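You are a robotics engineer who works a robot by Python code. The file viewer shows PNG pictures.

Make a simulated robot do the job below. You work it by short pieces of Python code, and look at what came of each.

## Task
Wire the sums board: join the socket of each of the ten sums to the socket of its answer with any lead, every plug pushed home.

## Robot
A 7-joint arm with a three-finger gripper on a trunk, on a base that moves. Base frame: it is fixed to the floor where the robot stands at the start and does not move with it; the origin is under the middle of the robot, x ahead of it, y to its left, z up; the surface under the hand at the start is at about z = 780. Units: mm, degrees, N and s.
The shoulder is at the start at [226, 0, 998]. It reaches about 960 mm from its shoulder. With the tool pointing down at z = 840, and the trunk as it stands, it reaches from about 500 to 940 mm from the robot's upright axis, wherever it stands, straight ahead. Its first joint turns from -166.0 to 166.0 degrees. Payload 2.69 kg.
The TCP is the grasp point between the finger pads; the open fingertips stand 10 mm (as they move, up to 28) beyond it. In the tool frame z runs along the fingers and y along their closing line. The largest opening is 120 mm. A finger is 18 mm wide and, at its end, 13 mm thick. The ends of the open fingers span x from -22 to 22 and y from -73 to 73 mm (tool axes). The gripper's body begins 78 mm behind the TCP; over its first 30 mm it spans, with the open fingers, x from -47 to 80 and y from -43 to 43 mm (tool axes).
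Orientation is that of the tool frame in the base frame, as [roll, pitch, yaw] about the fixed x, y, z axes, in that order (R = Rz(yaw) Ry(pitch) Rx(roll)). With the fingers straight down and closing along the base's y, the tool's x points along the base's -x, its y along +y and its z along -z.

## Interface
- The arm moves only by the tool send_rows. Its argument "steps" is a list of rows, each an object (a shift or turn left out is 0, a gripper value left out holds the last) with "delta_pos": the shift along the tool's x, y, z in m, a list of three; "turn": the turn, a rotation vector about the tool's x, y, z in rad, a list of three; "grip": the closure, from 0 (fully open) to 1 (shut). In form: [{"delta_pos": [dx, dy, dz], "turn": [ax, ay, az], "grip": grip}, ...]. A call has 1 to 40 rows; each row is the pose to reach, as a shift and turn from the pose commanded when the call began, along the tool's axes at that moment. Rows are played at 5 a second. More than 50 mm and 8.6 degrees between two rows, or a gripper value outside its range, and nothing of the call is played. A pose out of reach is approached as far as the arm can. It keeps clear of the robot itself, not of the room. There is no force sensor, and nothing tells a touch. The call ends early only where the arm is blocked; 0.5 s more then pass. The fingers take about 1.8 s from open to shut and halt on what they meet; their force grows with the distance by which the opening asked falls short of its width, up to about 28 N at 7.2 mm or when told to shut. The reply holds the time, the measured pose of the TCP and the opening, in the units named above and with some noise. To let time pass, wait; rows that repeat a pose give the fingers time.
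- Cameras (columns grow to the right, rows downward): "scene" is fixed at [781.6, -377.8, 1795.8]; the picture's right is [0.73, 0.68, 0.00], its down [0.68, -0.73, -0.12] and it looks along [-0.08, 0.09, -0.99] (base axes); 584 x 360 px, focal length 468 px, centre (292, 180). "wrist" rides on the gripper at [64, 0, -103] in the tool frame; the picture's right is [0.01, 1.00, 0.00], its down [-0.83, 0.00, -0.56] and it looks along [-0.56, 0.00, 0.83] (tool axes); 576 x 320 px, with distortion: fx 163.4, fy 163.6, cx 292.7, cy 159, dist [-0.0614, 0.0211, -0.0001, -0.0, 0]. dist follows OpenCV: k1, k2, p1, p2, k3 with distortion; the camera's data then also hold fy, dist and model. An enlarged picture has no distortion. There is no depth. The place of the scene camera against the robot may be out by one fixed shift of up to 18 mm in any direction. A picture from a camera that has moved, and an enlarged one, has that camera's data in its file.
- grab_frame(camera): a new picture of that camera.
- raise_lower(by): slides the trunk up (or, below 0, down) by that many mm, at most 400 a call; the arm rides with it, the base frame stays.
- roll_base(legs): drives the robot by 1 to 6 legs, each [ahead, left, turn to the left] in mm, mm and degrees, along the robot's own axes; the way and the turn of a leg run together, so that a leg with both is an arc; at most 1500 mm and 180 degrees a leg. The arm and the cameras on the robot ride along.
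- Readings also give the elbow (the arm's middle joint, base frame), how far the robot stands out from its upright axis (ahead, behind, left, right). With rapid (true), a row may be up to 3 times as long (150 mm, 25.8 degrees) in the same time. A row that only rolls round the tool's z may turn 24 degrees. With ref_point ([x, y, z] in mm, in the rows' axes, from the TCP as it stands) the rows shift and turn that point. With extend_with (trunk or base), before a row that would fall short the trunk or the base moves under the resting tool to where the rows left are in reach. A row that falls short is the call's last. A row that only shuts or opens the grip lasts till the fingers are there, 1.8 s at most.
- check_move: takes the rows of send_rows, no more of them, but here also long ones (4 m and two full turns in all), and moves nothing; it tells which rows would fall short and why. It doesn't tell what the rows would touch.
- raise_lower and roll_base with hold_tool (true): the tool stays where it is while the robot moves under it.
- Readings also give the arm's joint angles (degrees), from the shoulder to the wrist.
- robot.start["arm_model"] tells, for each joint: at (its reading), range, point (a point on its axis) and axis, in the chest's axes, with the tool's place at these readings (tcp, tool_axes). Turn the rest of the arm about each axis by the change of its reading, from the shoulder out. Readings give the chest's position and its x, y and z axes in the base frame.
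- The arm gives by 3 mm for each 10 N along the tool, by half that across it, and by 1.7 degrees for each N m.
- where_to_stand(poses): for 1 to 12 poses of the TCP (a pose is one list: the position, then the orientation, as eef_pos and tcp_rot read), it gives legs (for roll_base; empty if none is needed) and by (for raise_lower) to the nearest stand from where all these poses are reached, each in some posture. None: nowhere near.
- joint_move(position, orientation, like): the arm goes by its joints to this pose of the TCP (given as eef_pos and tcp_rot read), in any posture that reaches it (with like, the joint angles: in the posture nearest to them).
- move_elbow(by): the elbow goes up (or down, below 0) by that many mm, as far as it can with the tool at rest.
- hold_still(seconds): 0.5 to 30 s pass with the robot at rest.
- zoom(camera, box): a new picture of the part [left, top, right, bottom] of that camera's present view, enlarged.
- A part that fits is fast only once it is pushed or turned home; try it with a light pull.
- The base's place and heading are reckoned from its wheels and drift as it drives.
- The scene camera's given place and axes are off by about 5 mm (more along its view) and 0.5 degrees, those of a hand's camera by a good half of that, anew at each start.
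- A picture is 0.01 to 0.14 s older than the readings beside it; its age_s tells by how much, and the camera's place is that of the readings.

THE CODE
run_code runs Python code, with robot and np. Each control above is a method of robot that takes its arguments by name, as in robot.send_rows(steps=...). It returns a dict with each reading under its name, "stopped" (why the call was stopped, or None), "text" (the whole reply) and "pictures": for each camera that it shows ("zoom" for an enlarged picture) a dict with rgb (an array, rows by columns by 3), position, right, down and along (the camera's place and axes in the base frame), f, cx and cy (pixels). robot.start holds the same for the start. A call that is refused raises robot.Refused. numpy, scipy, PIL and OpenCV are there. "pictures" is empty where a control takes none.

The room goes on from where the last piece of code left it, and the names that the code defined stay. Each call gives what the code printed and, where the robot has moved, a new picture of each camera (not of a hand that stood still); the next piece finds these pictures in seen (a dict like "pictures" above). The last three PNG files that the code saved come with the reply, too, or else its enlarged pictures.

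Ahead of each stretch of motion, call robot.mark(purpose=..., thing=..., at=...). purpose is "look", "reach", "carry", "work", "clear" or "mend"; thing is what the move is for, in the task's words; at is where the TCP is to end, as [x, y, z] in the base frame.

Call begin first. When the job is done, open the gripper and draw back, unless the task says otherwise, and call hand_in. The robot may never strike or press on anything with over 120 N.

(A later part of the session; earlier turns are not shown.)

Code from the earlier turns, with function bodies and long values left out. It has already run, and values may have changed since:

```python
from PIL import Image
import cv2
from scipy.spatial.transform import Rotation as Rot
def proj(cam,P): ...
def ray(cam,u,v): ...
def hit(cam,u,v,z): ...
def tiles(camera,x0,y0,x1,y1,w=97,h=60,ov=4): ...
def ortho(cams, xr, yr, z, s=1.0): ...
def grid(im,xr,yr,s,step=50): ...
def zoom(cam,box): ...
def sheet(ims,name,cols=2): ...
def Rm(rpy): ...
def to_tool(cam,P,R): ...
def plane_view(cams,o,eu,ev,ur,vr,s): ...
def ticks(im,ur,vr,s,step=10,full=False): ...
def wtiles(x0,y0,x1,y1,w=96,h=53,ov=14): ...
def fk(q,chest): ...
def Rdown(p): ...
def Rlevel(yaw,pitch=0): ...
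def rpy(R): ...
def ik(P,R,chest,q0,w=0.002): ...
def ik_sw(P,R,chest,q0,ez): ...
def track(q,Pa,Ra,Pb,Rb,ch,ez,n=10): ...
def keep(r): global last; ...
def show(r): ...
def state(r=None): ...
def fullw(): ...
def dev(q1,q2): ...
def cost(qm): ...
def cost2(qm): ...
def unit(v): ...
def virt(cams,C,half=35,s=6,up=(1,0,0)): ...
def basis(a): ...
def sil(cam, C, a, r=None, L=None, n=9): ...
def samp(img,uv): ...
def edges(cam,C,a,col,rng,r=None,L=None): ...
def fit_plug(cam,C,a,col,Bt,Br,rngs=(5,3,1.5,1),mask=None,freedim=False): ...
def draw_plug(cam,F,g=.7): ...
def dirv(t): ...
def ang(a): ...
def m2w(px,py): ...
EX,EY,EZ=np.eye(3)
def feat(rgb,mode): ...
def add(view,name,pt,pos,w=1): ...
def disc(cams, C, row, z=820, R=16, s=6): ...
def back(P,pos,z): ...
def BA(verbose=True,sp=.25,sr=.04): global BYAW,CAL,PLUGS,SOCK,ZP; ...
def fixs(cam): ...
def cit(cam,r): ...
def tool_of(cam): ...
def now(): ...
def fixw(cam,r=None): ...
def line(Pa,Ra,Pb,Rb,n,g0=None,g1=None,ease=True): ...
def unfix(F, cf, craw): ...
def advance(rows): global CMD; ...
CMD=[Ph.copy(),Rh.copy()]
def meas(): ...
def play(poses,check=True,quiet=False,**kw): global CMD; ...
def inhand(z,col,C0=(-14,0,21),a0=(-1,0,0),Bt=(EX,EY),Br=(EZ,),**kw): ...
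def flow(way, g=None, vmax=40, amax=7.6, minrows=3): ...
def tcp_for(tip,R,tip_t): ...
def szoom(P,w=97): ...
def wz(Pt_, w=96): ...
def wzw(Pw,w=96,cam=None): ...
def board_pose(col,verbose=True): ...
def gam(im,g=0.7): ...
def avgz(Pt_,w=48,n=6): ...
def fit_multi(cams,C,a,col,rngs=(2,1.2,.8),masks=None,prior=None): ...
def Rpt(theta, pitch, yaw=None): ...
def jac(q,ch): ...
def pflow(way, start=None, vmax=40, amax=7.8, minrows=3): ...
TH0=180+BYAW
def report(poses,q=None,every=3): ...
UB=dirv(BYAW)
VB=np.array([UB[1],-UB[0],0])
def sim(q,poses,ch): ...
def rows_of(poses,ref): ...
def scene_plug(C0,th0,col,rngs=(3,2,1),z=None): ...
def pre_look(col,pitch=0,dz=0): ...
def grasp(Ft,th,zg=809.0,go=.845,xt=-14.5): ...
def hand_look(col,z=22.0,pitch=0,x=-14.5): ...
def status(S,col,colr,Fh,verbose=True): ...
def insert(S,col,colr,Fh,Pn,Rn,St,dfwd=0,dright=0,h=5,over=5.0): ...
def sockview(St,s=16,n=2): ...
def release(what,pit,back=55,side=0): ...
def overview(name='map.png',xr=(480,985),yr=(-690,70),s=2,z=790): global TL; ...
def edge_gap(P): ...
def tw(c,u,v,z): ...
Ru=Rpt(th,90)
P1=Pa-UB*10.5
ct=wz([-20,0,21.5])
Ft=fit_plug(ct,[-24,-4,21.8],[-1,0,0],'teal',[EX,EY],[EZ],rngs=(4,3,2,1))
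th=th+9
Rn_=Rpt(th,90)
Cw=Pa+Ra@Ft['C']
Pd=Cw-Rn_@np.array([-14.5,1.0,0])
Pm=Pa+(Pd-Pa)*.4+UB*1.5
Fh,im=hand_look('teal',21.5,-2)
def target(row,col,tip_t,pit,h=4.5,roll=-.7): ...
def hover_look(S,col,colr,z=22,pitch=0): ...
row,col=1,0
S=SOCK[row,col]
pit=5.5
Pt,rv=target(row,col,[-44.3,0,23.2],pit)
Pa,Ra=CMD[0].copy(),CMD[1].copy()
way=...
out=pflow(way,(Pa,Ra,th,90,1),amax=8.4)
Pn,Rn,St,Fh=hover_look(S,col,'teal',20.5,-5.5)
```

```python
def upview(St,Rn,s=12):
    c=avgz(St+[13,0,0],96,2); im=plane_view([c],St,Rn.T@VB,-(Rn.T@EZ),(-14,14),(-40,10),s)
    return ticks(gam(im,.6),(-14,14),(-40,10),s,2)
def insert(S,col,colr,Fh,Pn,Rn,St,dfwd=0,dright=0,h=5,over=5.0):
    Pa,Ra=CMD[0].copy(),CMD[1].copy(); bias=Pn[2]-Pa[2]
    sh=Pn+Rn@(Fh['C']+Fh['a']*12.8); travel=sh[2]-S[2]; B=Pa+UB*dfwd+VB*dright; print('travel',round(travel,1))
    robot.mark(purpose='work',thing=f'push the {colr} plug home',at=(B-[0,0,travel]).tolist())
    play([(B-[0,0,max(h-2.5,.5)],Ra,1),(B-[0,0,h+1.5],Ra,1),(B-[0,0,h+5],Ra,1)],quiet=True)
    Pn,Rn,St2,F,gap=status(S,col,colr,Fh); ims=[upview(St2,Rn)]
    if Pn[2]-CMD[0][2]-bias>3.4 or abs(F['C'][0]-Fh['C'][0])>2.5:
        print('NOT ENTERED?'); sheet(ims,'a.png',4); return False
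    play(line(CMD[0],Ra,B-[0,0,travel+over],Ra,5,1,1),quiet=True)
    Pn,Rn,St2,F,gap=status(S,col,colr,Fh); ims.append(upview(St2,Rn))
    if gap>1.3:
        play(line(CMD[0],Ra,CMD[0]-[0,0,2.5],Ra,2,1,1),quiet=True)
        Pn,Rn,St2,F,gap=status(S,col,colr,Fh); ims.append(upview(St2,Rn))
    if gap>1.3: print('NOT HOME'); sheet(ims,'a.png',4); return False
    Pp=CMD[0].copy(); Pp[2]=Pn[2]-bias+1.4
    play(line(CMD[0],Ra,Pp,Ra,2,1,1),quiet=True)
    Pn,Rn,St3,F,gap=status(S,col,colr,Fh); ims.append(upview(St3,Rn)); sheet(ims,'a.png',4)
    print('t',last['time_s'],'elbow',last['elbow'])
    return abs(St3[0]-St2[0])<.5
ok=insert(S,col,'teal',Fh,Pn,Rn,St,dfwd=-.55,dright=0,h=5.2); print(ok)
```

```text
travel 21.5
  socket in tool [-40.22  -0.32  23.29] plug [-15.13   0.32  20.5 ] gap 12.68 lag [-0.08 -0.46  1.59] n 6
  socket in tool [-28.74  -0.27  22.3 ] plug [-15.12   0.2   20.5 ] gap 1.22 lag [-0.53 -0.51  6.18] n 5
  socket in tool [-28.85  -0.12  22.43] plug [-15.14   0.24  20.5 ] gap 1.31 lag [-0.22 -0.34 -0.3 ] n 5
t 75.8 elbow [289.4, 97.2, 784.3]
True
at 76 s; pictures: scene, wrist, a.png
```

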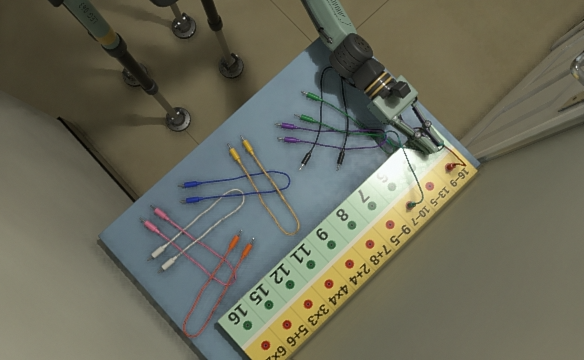

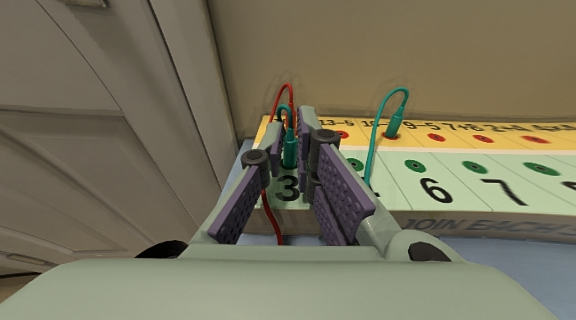

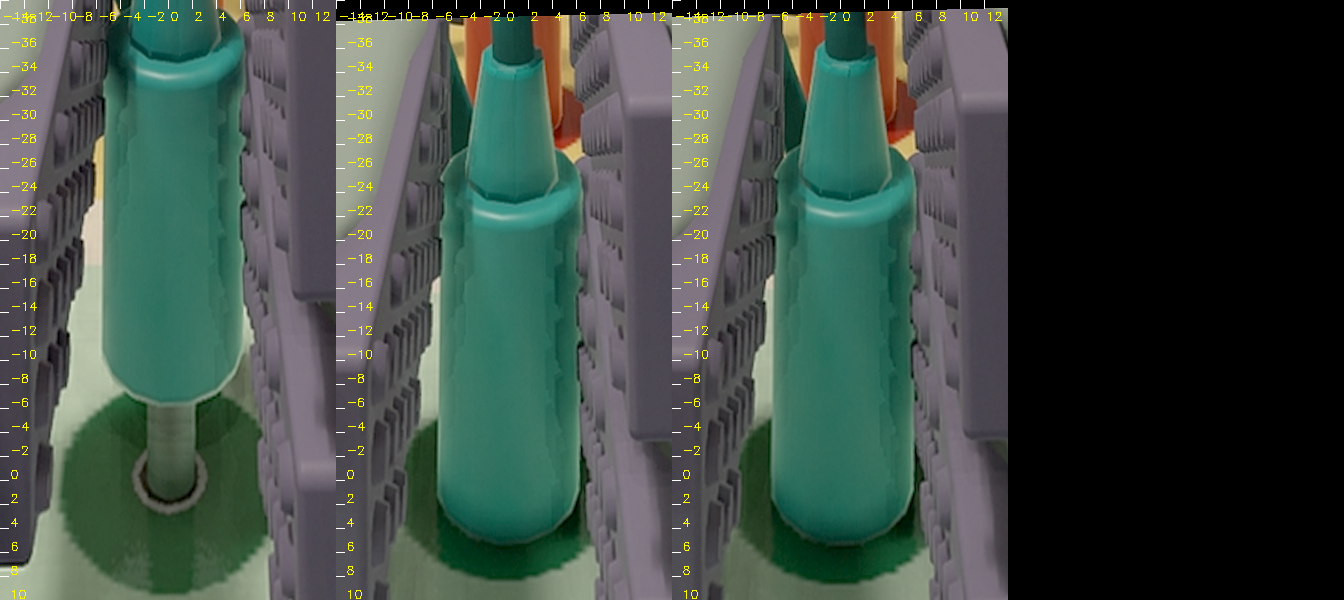

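```python
release('teal plug in the socket of answer 3',5.5)
overview()
```

```text
t 77.7 cmd [797.77 -31.25 869.72] err [-0.13  0.06 -0.56] rot err [-0.13 -0.1   0.08] w 21.5 q [-99.3, 62.2, 92.7, 131.9, -21.9, -38.3, 135.9] elbow [251.8, 127.9, 825.0]
at 78 s; pictures: scene, wrist, map.png
```

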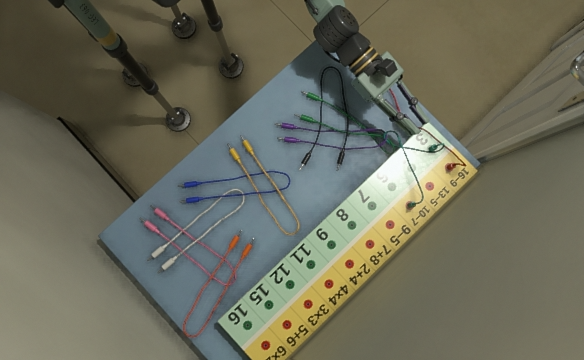

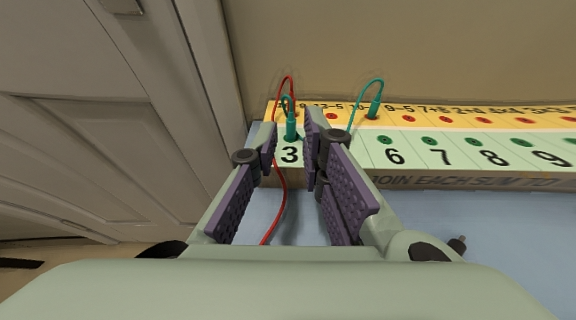

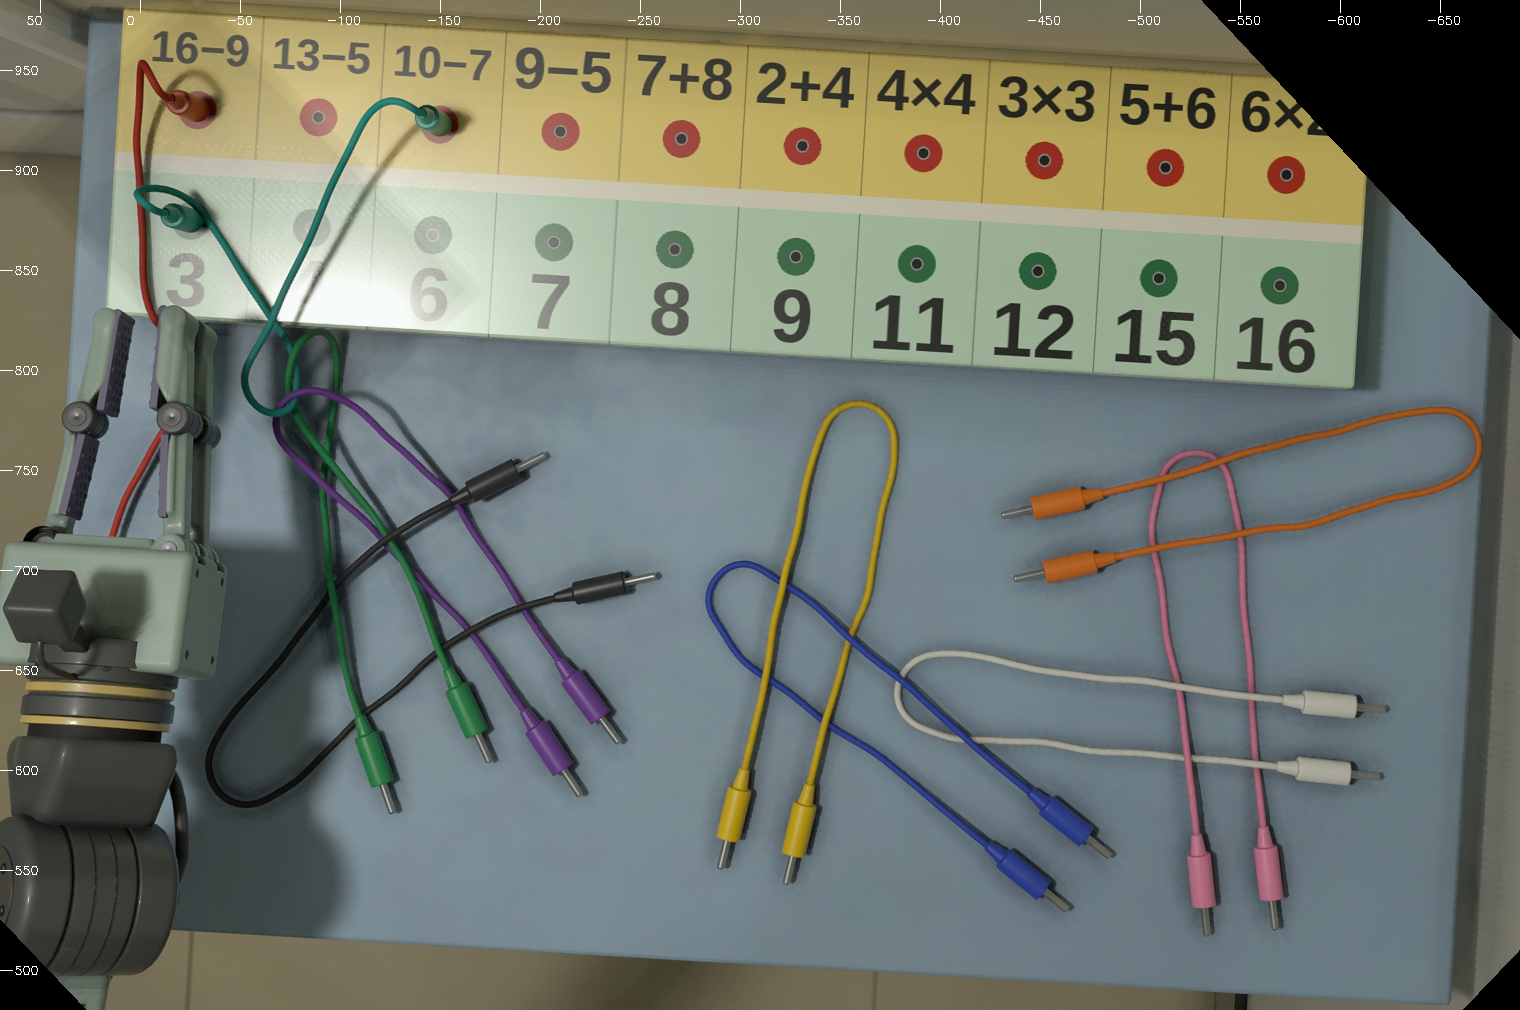

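```python
def reach(C,th,what,pit0,via=None,zpre=18,zg=809.0,zc=880,dz=0):
    Pa,Ra=CMD[0].copy(),CMD[1].copy(); Pg=np.r_[C[:2],zg+zpre]+Rdown(th)[:,0]*14.5
    robot.mark(purpose='reach',thing=what,at=(Pg-[0,0,zpre]).tolist())
    d=th-TH0
    mid=(Pa+Pg)/2; mid[2]=zc+8
    p1=Pa+(Pg-Pa)*.15-UB*12; p1[2]=max(Pa[2]+14,zc)
    way=[(p1,TH0+d*.1,pit0+20,.82),(mid if via is None else np.array(via,float),TH0+d*.5,68 if abs(d)<130 else 85,.82),(Pg+[0,0,24],TH0+d*.92,88,.82),(Pg,th,90,.82)]
    out=pflow(way,(Pa,Ra,TH0,pit0,.82),amax=8.2); report(out); play(out)
F,im=scene_plug([745,-176.5],297,'black',rngs=(1.5,1))
th=ang(F['a'])%360
reach(F['C'],th,'black lead, first plug',11.5,zg=810.8)
Ft,im2=pre_look('black',-2)
sheet([im,im2],'a.png')
```

```text
scene fit [ 744.87 -176.49  787.71] 295.9 rms 0.28
rows 20 end q [ -56.   87.   78.  108.  -91. -102.   12.] elbow [493.  91. 987.] elbow z 848.0 1002.0 margins [66. 35. 56. 13. 72. 12. 38.] min|q6| 43.0
t 82.1 cmd [ 738.53 -163.45  828.8 ] err [ 0.05 -0.85  0.42] rot err [-0.27  0.08 -0.01] w 21.5 q [-57.0, 90.7, 79.5, 108.1, -94.1, -99.6, 12.6] elbow [491.4, 91.6, 1002.9]
in tool [-13.57   0.99  41.09] yaw -4.0 rms 0.43 r,L 5.46 26.77
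at 82 s; pictures: scene, wrist, a.png
```

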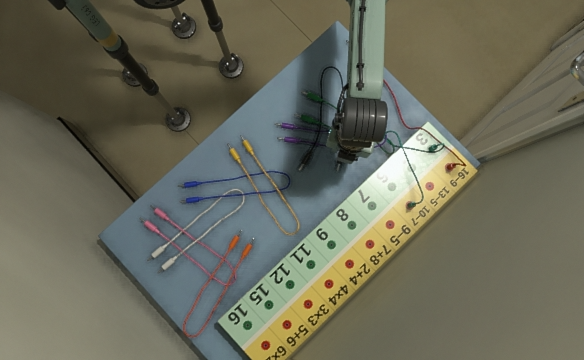

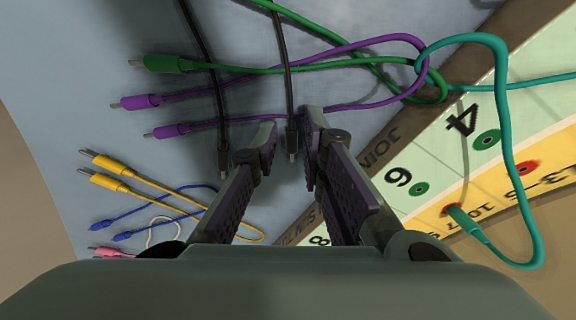

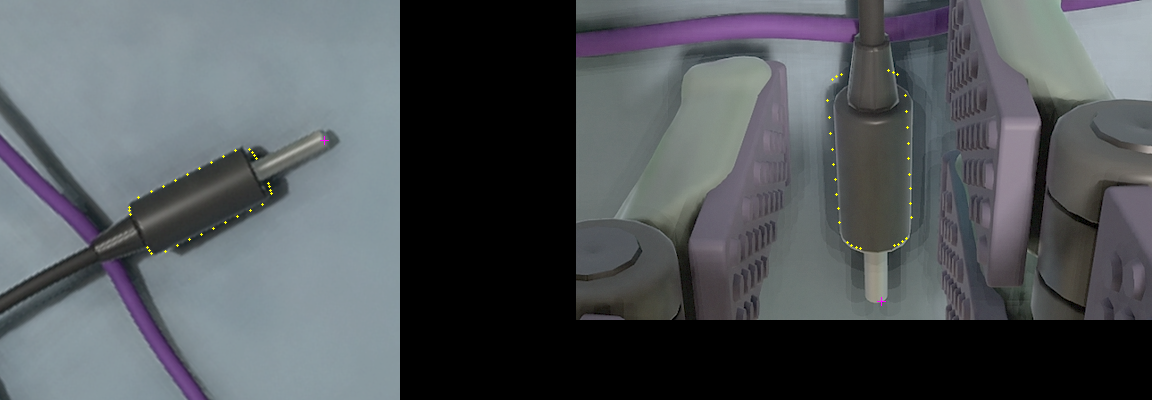

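```python
BLACKMODE='table'
def feat(rgb,mode):
    if isinstance(mode,str):
        warm=(rgb[...,0]-rgb[...,2])/(rgb.mean(-1)+15)
        if mode=='white': return rgb.mean(-1)/60+warm*4
        if BLACKMODE=='table': return warm*4-rgb.mean(-1)/400
        return -rgb.mean(-1)/60
    c=(rgb-rgb.mean(-1,keepdims=True))/(rgb.mean(-1,keepdims=True)+25)
    return c@mode
def wz(Pt_,w=96,n=1):
    cam=robot.grab_frame(camera='wrist')['pictures']['wrist']; P,R=tool_of(cam)
    uv,_=proj(to_tool(fixw(cam),P,R),np.array(Pt_,float)); h=w*320/576
    x=np.clip(uv[0]-w/2,0,576-w); y=np.clip(uv[1]-h/2,0,320-h)
    z=zoom('wrist',[round(x),round(y),round(x)+w,round(y)+int(h)]); P,R=tool_of(z)
    return to_tool(fixw(z),P,R)
Ft,im2=pre_look('black',-2)
Image.fromarray(im2).save('b.png')
if Ft['rms']<.45 and abs(Ft['a'][1])<.05:
    grasp(Ft,th,zg=810.8)
    Fh,im=hand_look('black',22.7,-1)
    Pn,Rn,_=board_pose(3)
    Image.fromarray(im).save('a.png')
```

```text
in tool [-14.25   1.51  41.09] yaw -0.7 rms 0.37 r,L 5.88 24.6
t 83.6 cmd [ 739.42 -162.73  810.8 ] err [-0.71 -0.52  0.44] rot err [-0.05  0.12 -0.05] w 12.2 q [-57.2, 89.1, 81.1, 108.4, -92.2, -98.6, 12.8] elbow [487.4, 93.5, 990.0]
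in hand [-15.06   1.65  22.7 ] [-0.99  0.12  0.02] rms 0.32 r,L 6.17 24.83
discs [(1, 2)] res [0.01] tcp-cmd [-0.6  -0.19 -0.21] sd [0.61 0.26 0.4 ] rot-cmd [-0.04  0.13 -0.06]
at 84 s; pictures: scene, wrist, b.png, a.png
```

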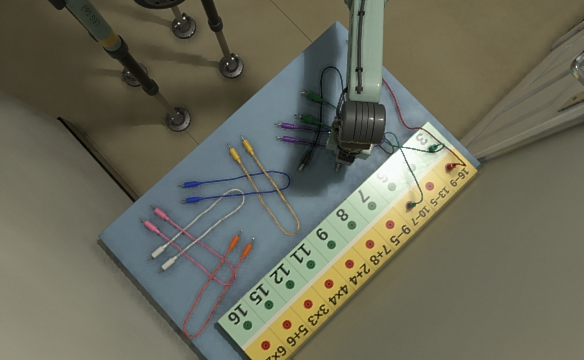

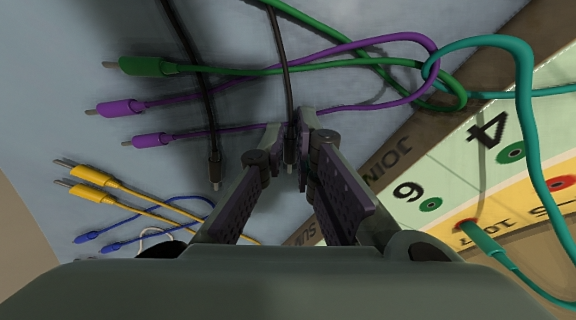

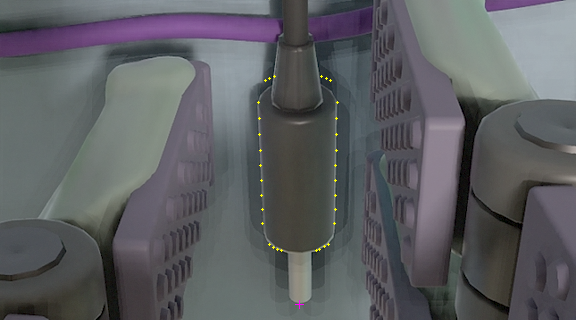

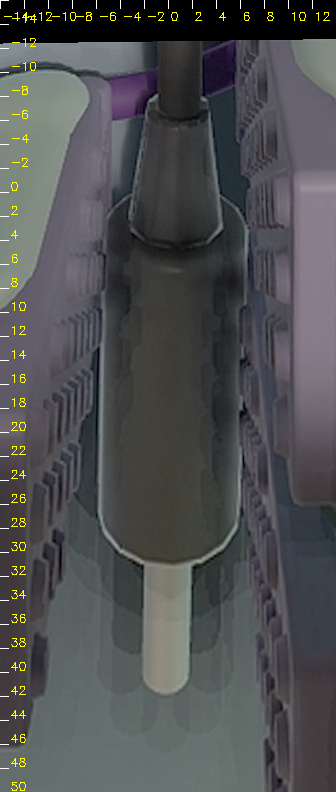

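```python
def carry(row,col,th,tip_t,pit,what,pre=None,mid=None,roll=-.8,zc=893,h=4.5):
    Pt,rv=target(row,col,tip_t,pit,h=h,roll=roll)
    robot.mark(purpose='carry',thing=what,at=(Pt-[0,0,20]).tolist())
    Pa,Ra=CMD[0].copy(),CMD[1].copy(); d=th-TH0
    p1=Pa+[0,0,30]+(Pt-Pa)*[.03,.03,0] if pre is None else Pa+np.array(pre,float)
    m=Pa+(Pt-Pa)*.5; m[2]=zc
    if mid is not None: m=np.array(mid,float)
    way=[(p1,th-d*.04,89,1),(m,TH0+d*.42,58 if abs(d)<130 else 75,1),(Pt-UB*12+[0,0,24],TH0+d*.03,pit+9,1,rv),(Pt,TH0,pit,1,rv)]
    out=pflow(way,(Pa,Ra,th,90,1),amax=8.2); o=report(out); play(out)
row,col=0,5; S=SOCK[row,col]; pit=7.5
carry(row,col,th,[-42.7,-.2,25.2],pit,'black plug to the socket of 2+4')
BLACKMODE='board'
Pn,Rn,St,Fh=hover_look(S,col,'black',21.6,-7.5)
```

```text
rows 20 end q [-40.  94. 108. 120.   2. -75.  73.] elbow [ 563.   15. 1013.] elbow z 1006.0 1049.0 margins [107.  26.  39.  24.  71.  16.  94.] min|q6| 73.0
t 88.2 cmd [ 888.82 -331.04  870.7 ] err [-0.56 -1.45  0.32] rot err [0.11 0.04 0.  ] w 12.2 q [-40.1, 94.2, 106.8, 120.2, 1.4, -75.1, 74.0] elbow [562.2, 16.8, 1007.0]
discs [(0, 1), (0, 3), (0, 4), (0, 5), (0, 7), (0, 8), (0, 9), (1, 3), (1, 5), (1, 7), (1, 8)] res [0.02 0.01 0.03 0.04 0.08 0.04 0.01 0.02 0.08 0.01 0.06] tcp-cmd [-0.27 -0.36  1.12] sd [0.1  0.08 0.08] rot-cmd [ 0.07  0.06 -0.04]
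socket in tool [-48.2   -0.6   26.23]
in hand [-13.56   0.51  21.6 ] [-0.99 -0.03  0.13] rms 0.42 r,L 5.76 25.25
at 88 s; pictures: scene, wrist, a.png
```

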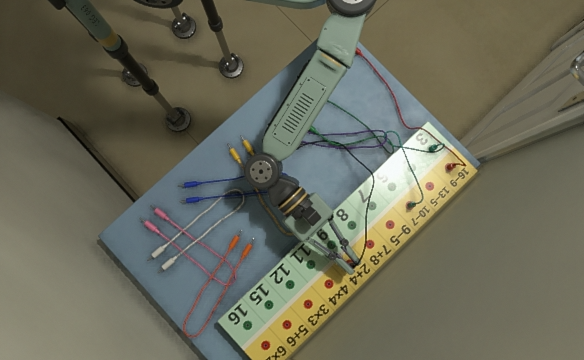

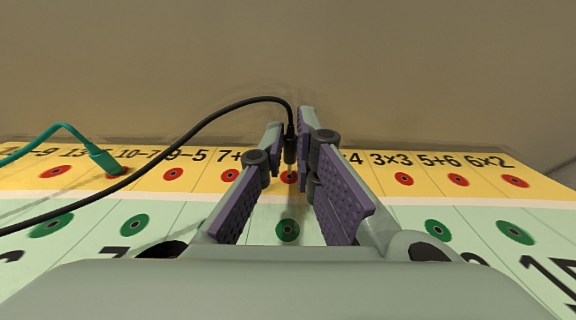

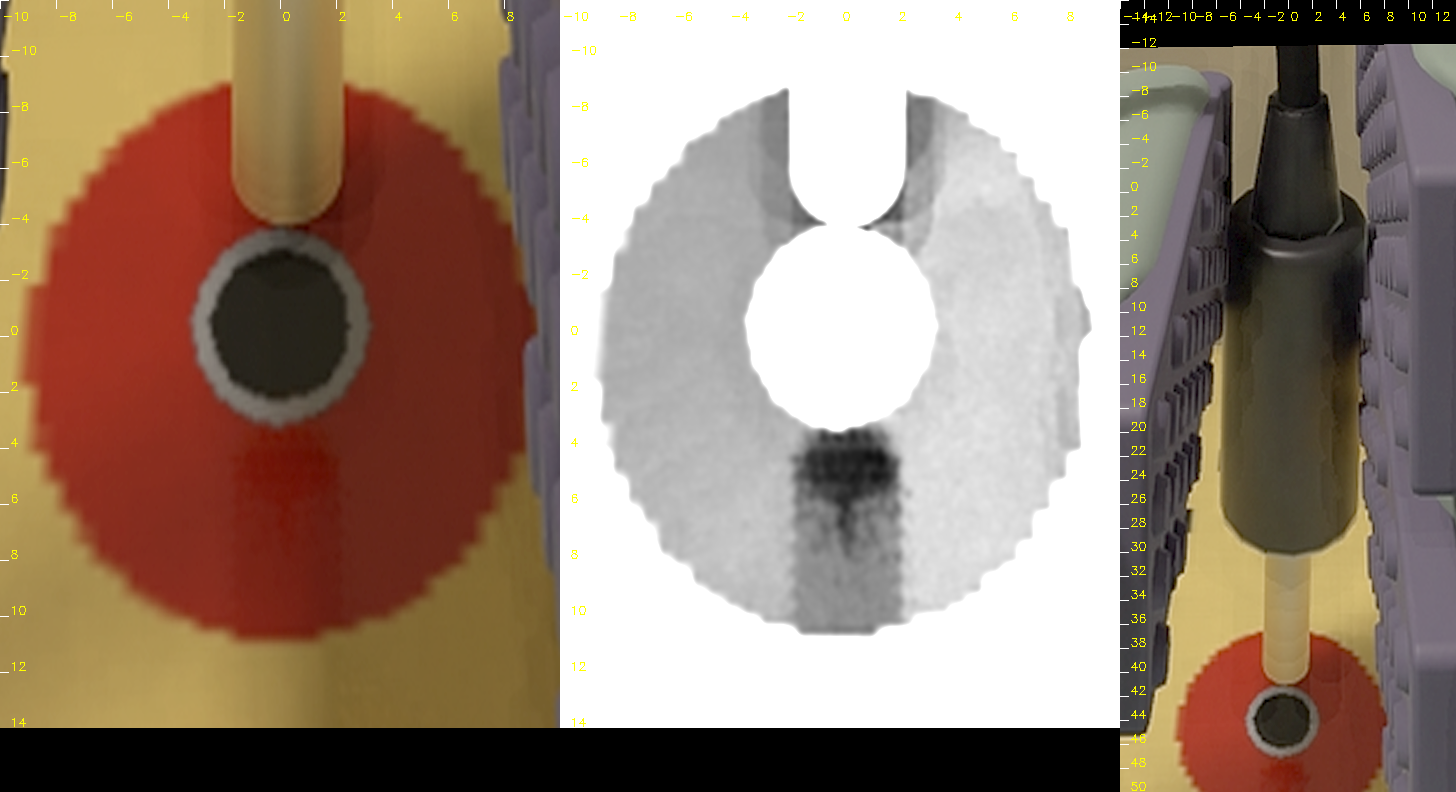

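```python
ok=insert(S,col,'black',Fh,Pn,Rn,St,dfwd=-.35,dright=-.27,h=5.2); print(ok)
```

```text
travel 22.2
  socket in tool [-38.89  -0.28  25.24] plug [-13.67   0.53  21.6 ] gap 12.82 lag [-0.23 -0.33  1.91] n 11
  socket in tool [-27.5   -0.11  23.92] plug [-14.61   0.45  21.6 ] gap 0.49 lag [-0.72 -0.29  7.2 ] n 10
  socket in tool [-27.56  -0.07  23.92] plug [-14.65   0.47  21.6 ] gap 0.51 lag [-0.3  -0.24  0.04] n 11
t 90.7 elbow [562.3, 16.0, 994.2]
True
at 91 s; pictures: scene, wrist, a.png
```

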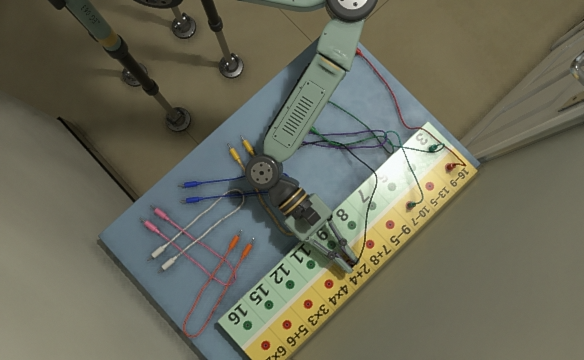

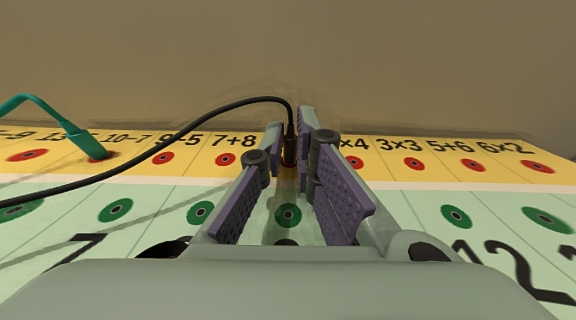

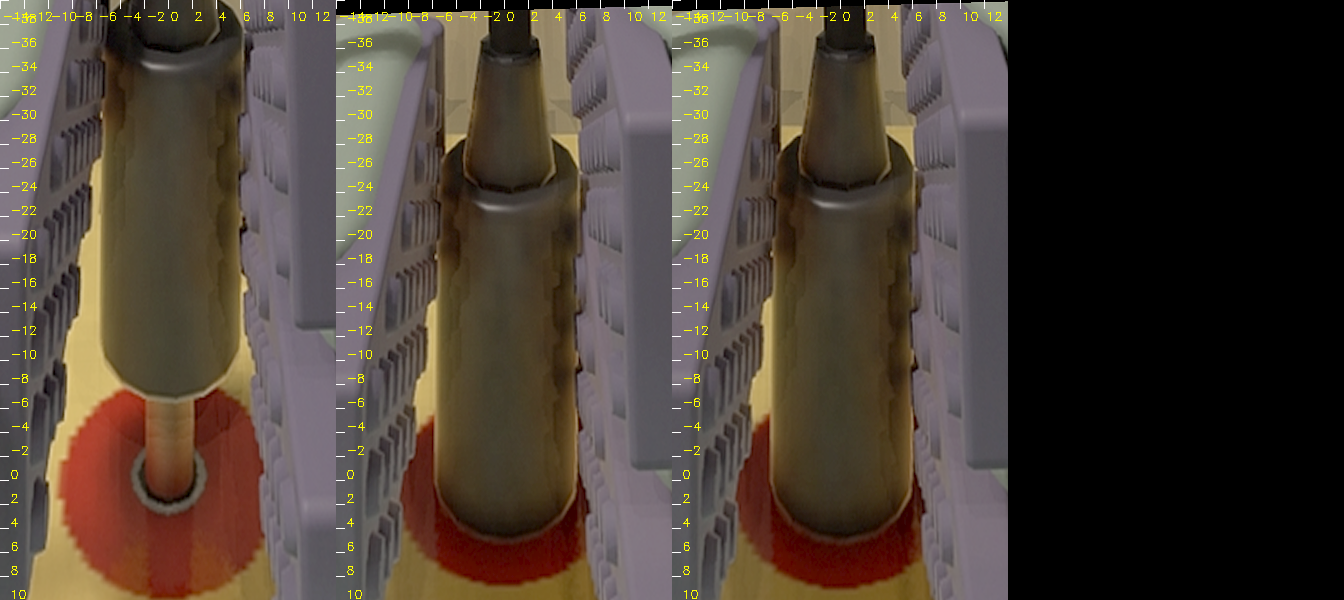

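```python
def foot(S,col,name='a.png'):
    Pn,Rn,obs=board_pose(col,verbose=False); St=Rn.T@(S-Pn)
    c=avgz(St+[0,0,0],48,4); v=plane_view([c],St,Rn.T@VB,-(Rn.T@EZ),(-11,11),(-6,12),30)
    d=Rn@unit(St-c['position']); el=np.arcsin(-d[2]); print('flush shoulder expected at',round(5.85*np.tan(el)*1.05,2))
    im=ticks(gam(v,.55),(-11,11),(-6,12),30,1)
    if name: Image.fromarray(im).save(name)
    return im
foot(S,col);
```

```text
flush shoulder expected at 5.55
at 91 s; pictures: a.png
```

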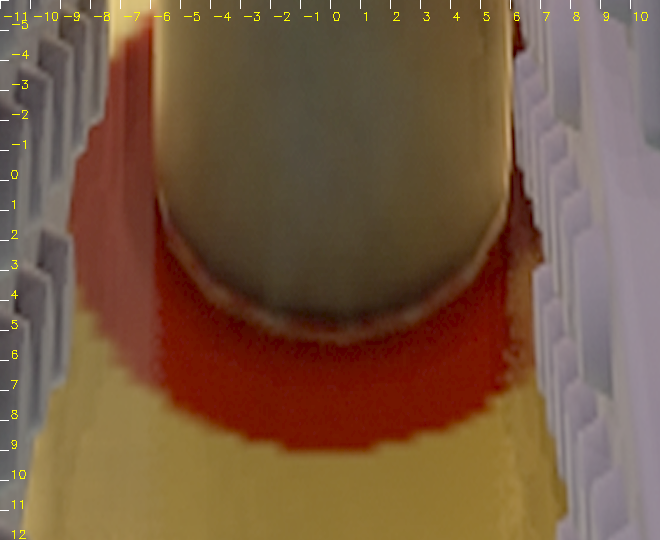

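```python
release('black plug in the socket of 2+4',7.5)
overview()
```

```text
t 92.5 cmd [ 833.58 -327.49  869.02] err [-0.92 -1.5   0.48] rot err [ 0.2  -0.11 -0.1 ] w 21.6 q [-43.0, 96.2, 104.9, 130.1, -6.4, -80.3, 76.6] elbow [551.7, 28.2, 1022.5]
at 93 s; pictures: scene, wrist, map.png
```

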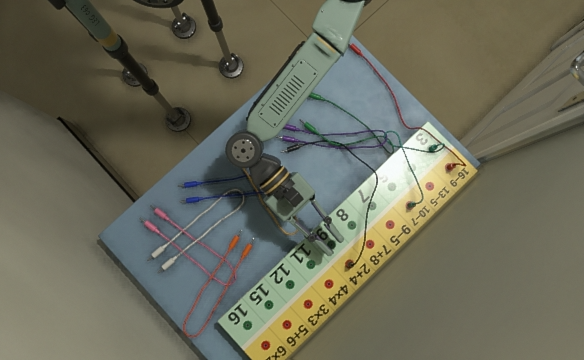

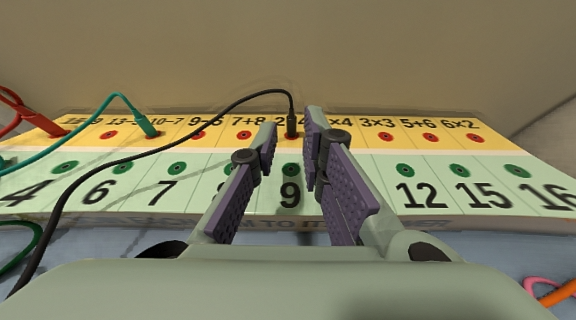

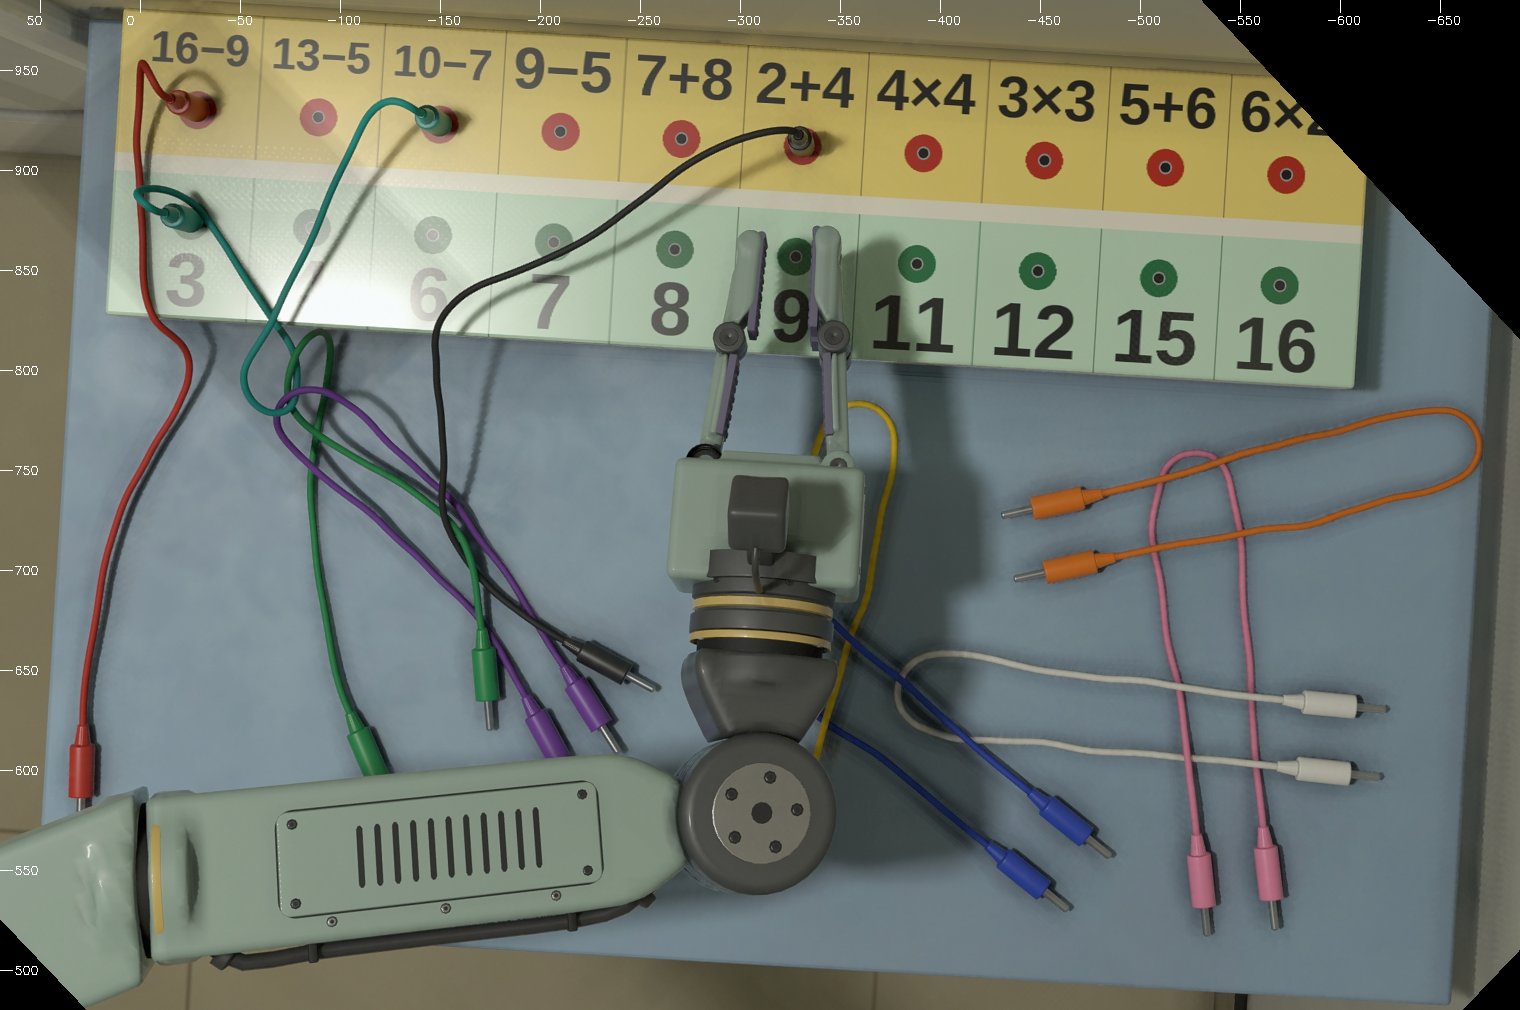

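```python
BLACKMODE='table'
F,im=scene_plug([653,-233],242,'black',rngs=(2.5,1.5,1))
Fp,imp=scene_plug([634,-223],212,'purple')
th=ang(F['a'])%360
reach(F['C']+F['a']*38,th,'black lead, second plug',13.5)
def pre_look(col,pitch=0,dz=0,x0=-14.5,w=96):
    z0=CMD[0][2]-ZP-dz; ct=wz([x0,0,z0],w); a0=[-np.cos(np.radians(pitch)),0,-np.sin(np.radians(pitch))]
    F=fit_plug(ct,[x0,0.4,z0],a0,col,[EX,EY],[EZ],rngs=(3,2,1)); G=fit_plug(ct,F['C'],F['a'],col,[EX,EY],[EZ],rngs=(1.5,1),freedim=True)
    print('in tool',F['C'],'yaw',round(np.degrees(np.arctan2(-F['a'][1],-F['a'][0])),1),'rms',round(F['rms'],2),'r,L',round(G['r'],2),round(G['L'],2))
    return F,draw_plug(ct,F,.6)
Ft,im2=pre_look('black',-2,x0=23.5,w=140)
sheet([im,im2],'a.png')
```

```text
scene fit [ 654.03 -232.5   787.71] 242.4 rms 0.4
scene fit [ 632.77 -223.42  787.71] 212.0 rms 0.3
rows 15 end q [-54.  93.  81. 126. -98. -96.  44.] elbow [ 506.   79. 1023.] elbow z 1023.0 1059.0 margins [110.  25.  44.  14.  65.  18.  89.] min|q6| 79.0
t 95.9 cmd [ 643.13 -253.32  827.  ] err [-0.79  0.   -0.88] rot err [0.06 0.01 0.09] w 21.6 q [-53.9, 93.9, 80.7, 126.3, -98.8, -95.2, 44.5] elbow [504.1, 78.0, 1022.7]
in tool [22.96  0.4  39.29] yaw 1.0 rms 0.48 r,L 5.65 24.56
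at 96 s; pictures: scene, wrist, a.png
```

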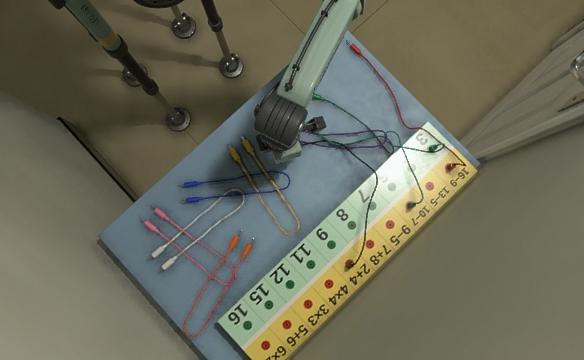

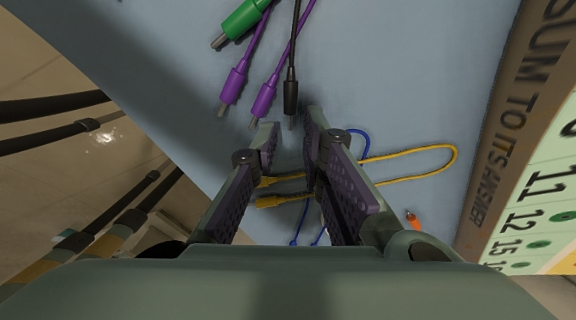

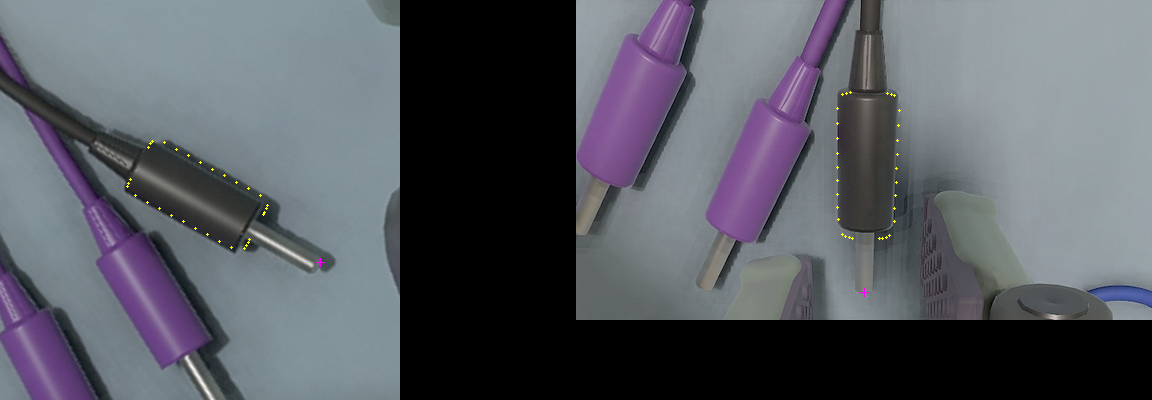

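```python
Pa,Ra=CMD[0].copy(),CMD[1].copy(); xt=Ra[:,0]
P1=Pa-xt*3.5+Ra[:,1]*.8; P1[2]=810; P2=Pa+xt*(23.4+14.5)+Ra[:,1]*.8; P2[2]=809.6
robot.mark(purpose='reach',thing='black lead, second plug',at=P2.tolist())
rows=[(P1+[0,0,11],Ra,.845),(P1+[0,0,3],Ra,.845),(P1,Ra,.845)]+line(P1,Ra,P2,Ra,6,.845,.845)
play(rows)
Ft,im2=pre_look('black',-2,w=140)
Image.fromarray(im2).resize((1152,640),Image.BICUBIC).save('a.png')
```

```text
t 98.2 cmd [ 661.41 -220.11  809.6 ] err [-0.36 -1.62  0.26] rot err [0.01 0.06 0.01] w 18.6 q [-57.7, 91.7, 82.5, 124.0, -95.7, -95.2, 50.9] elbow [485.5, 95.8, 1007.2]
in tool [-13.83  -1.59  21.89] yaw -10.0 rms 0.55 r,L 5.53 26.67
at 99 s; pictures: scene, wrist, a.png
```

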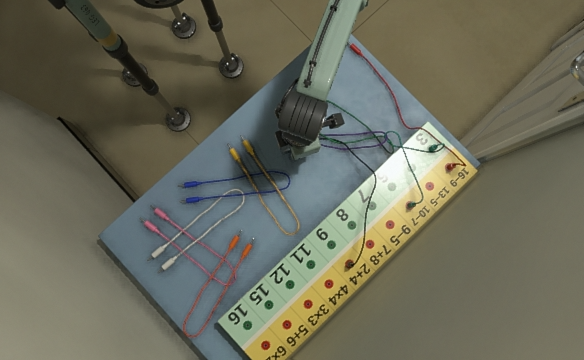

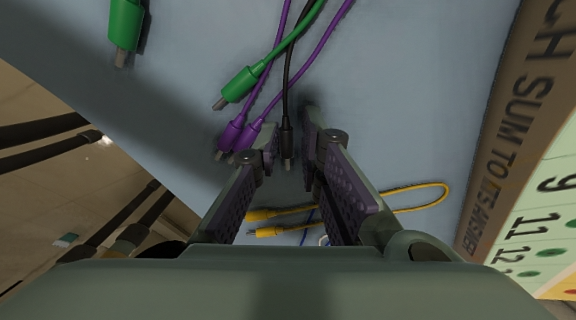

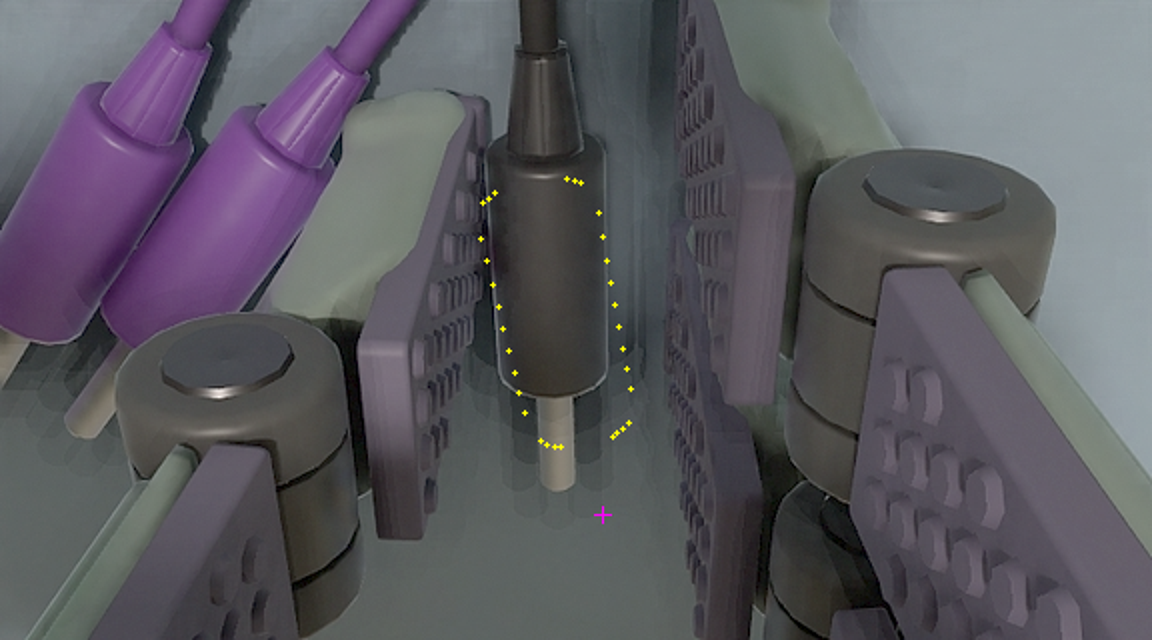

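```python
ct=wz([-10,0,22]); Ft=fit_plug(ct,[-8.3,-2.8,22],[-1,0.02,0.03],'black',[EX,EY],[EZ],rngs=(1.5,1)); print(Ft['C'],Ft['a'])
i0=draw_plug(ct,Ft,.6)
Pa,Ra=CMD[0].copy(),CMD[1].copy()
Pd=Pa+Ra@np.array([Ft['C'][0]+14.8,-1.2,0]); Pd[2]=809.2
play([((Pa+Pd)/2+Ra[:,1]*-.6,Ra,.845),(Pd,Ra,.845),(Pd,Ra,1)])
Fh,im=hand_look('black',22,-2)
sheet([i0,im],'a.png')
```

```text
[-7.71 -2.44 22.  ] [-1.    0.02  0.03]
t 100.1 cmd [ 663.64 -213.28  809.2 ] err [ 0.25 -0.64  1.32] rot err [0.01 0.09 0.14] w 12.1 q [-58.5, 91.6, 82.5, 123.7, -95.6, -95.4, 52.1] elbow [482.3, 98.5, 1009.0]
in hand [-12.45   0.31  22.  ] [-1.    0.    0.03] rms 0.37 r,L 5.39 26.24
at 100 s; pictures: scene, wrist, a.png
```

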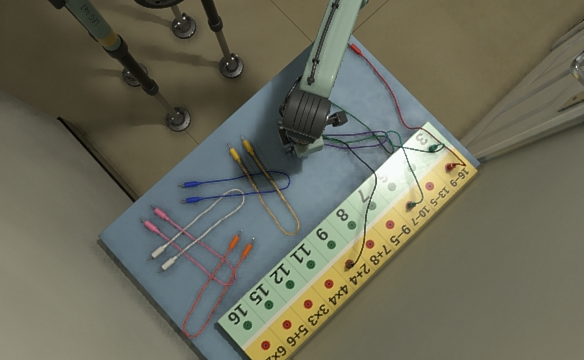

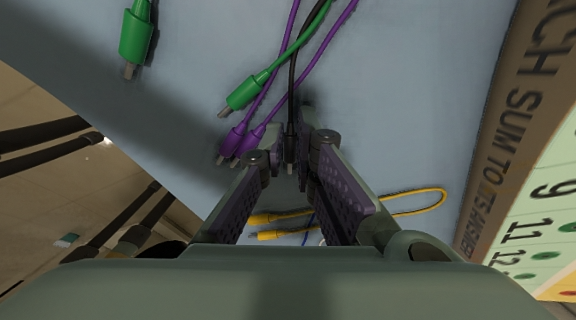

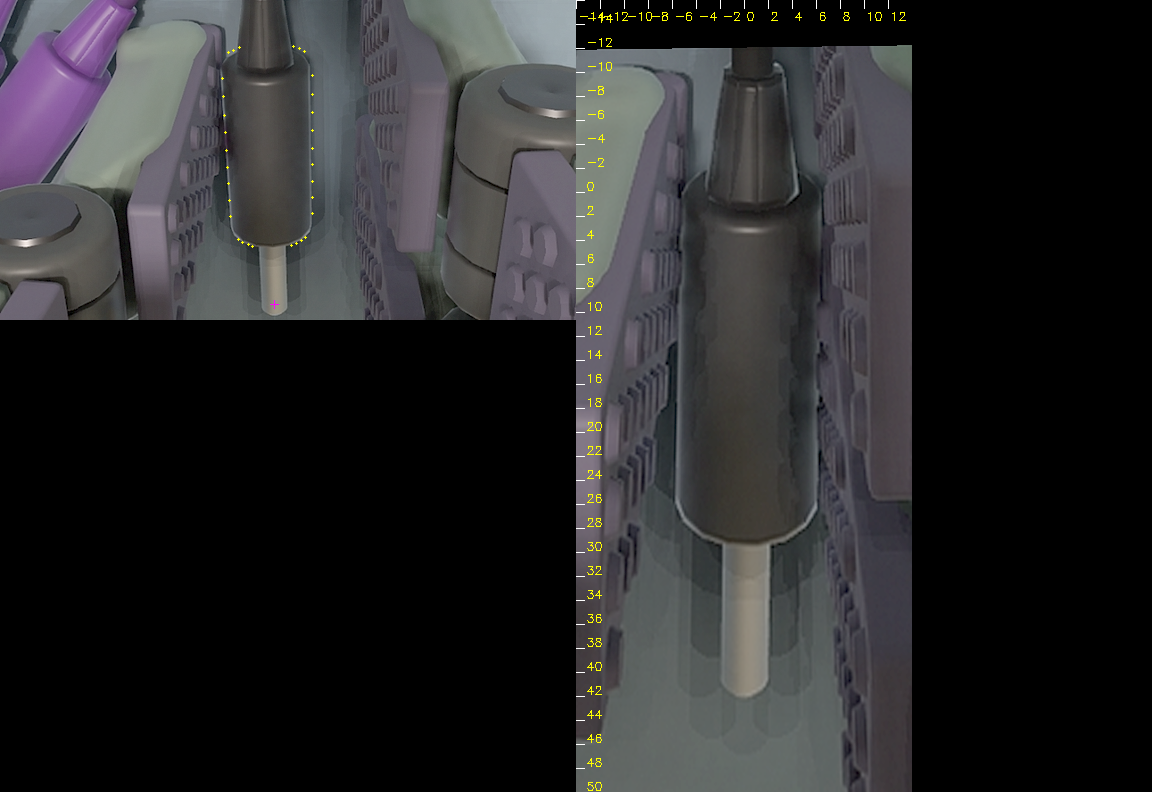

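```python
row,col=1,2; S=SOCK[row,col]; pit=1.5
carry(row,col,th,[-41.2,0,23.0],pit,'black plug to the socket of answer 6',roll=-.4,mid=[745,-195,895])
BLACKMODE='board'
Pn,Rn,St,Fh=hover_look(S,col,'black',22.4,-1.5)
```

```text
rows 16 end q [-79.  65. 102. 130.  18. -49. 101.] elbow [359. 123. 843.] elbow z 843.0 1037.0 margins [85. 30. 45. 11. 67. 18. 69.] min|q6| 49.0
t 103.9 cmd [ 843.18 -151.92  866.86] err [ 0.25 -1.4  -1.  ] rot err [ 0.03  0.17 -0.01] w 12.1 q [-78.9, 66.2, 101.0, 130.2, 16.4, -49.3, 100.9] elbow [359.6, 124.9, 844.8]
discs [(0, 4), (0, 5), (0, 6), (1, 4), (1, 5), (1, 6)] res [0.02 0.05 0.07 0.06 0.02 0.04] tcp-cmd [ 0.33 -1.03 -0.32] sd [0.22 0.16 0.22] rot-cmd [0.05 0.2  0.04]
socket in tool [-45.3   -0.99  22.88]
in hand [-12.6    0.53  22.4 ] [-1.   -0.03  0.03] rms 0.36 r,L 5.82 25.36
at 104 s; pictures: scene, wrist, a.png
```

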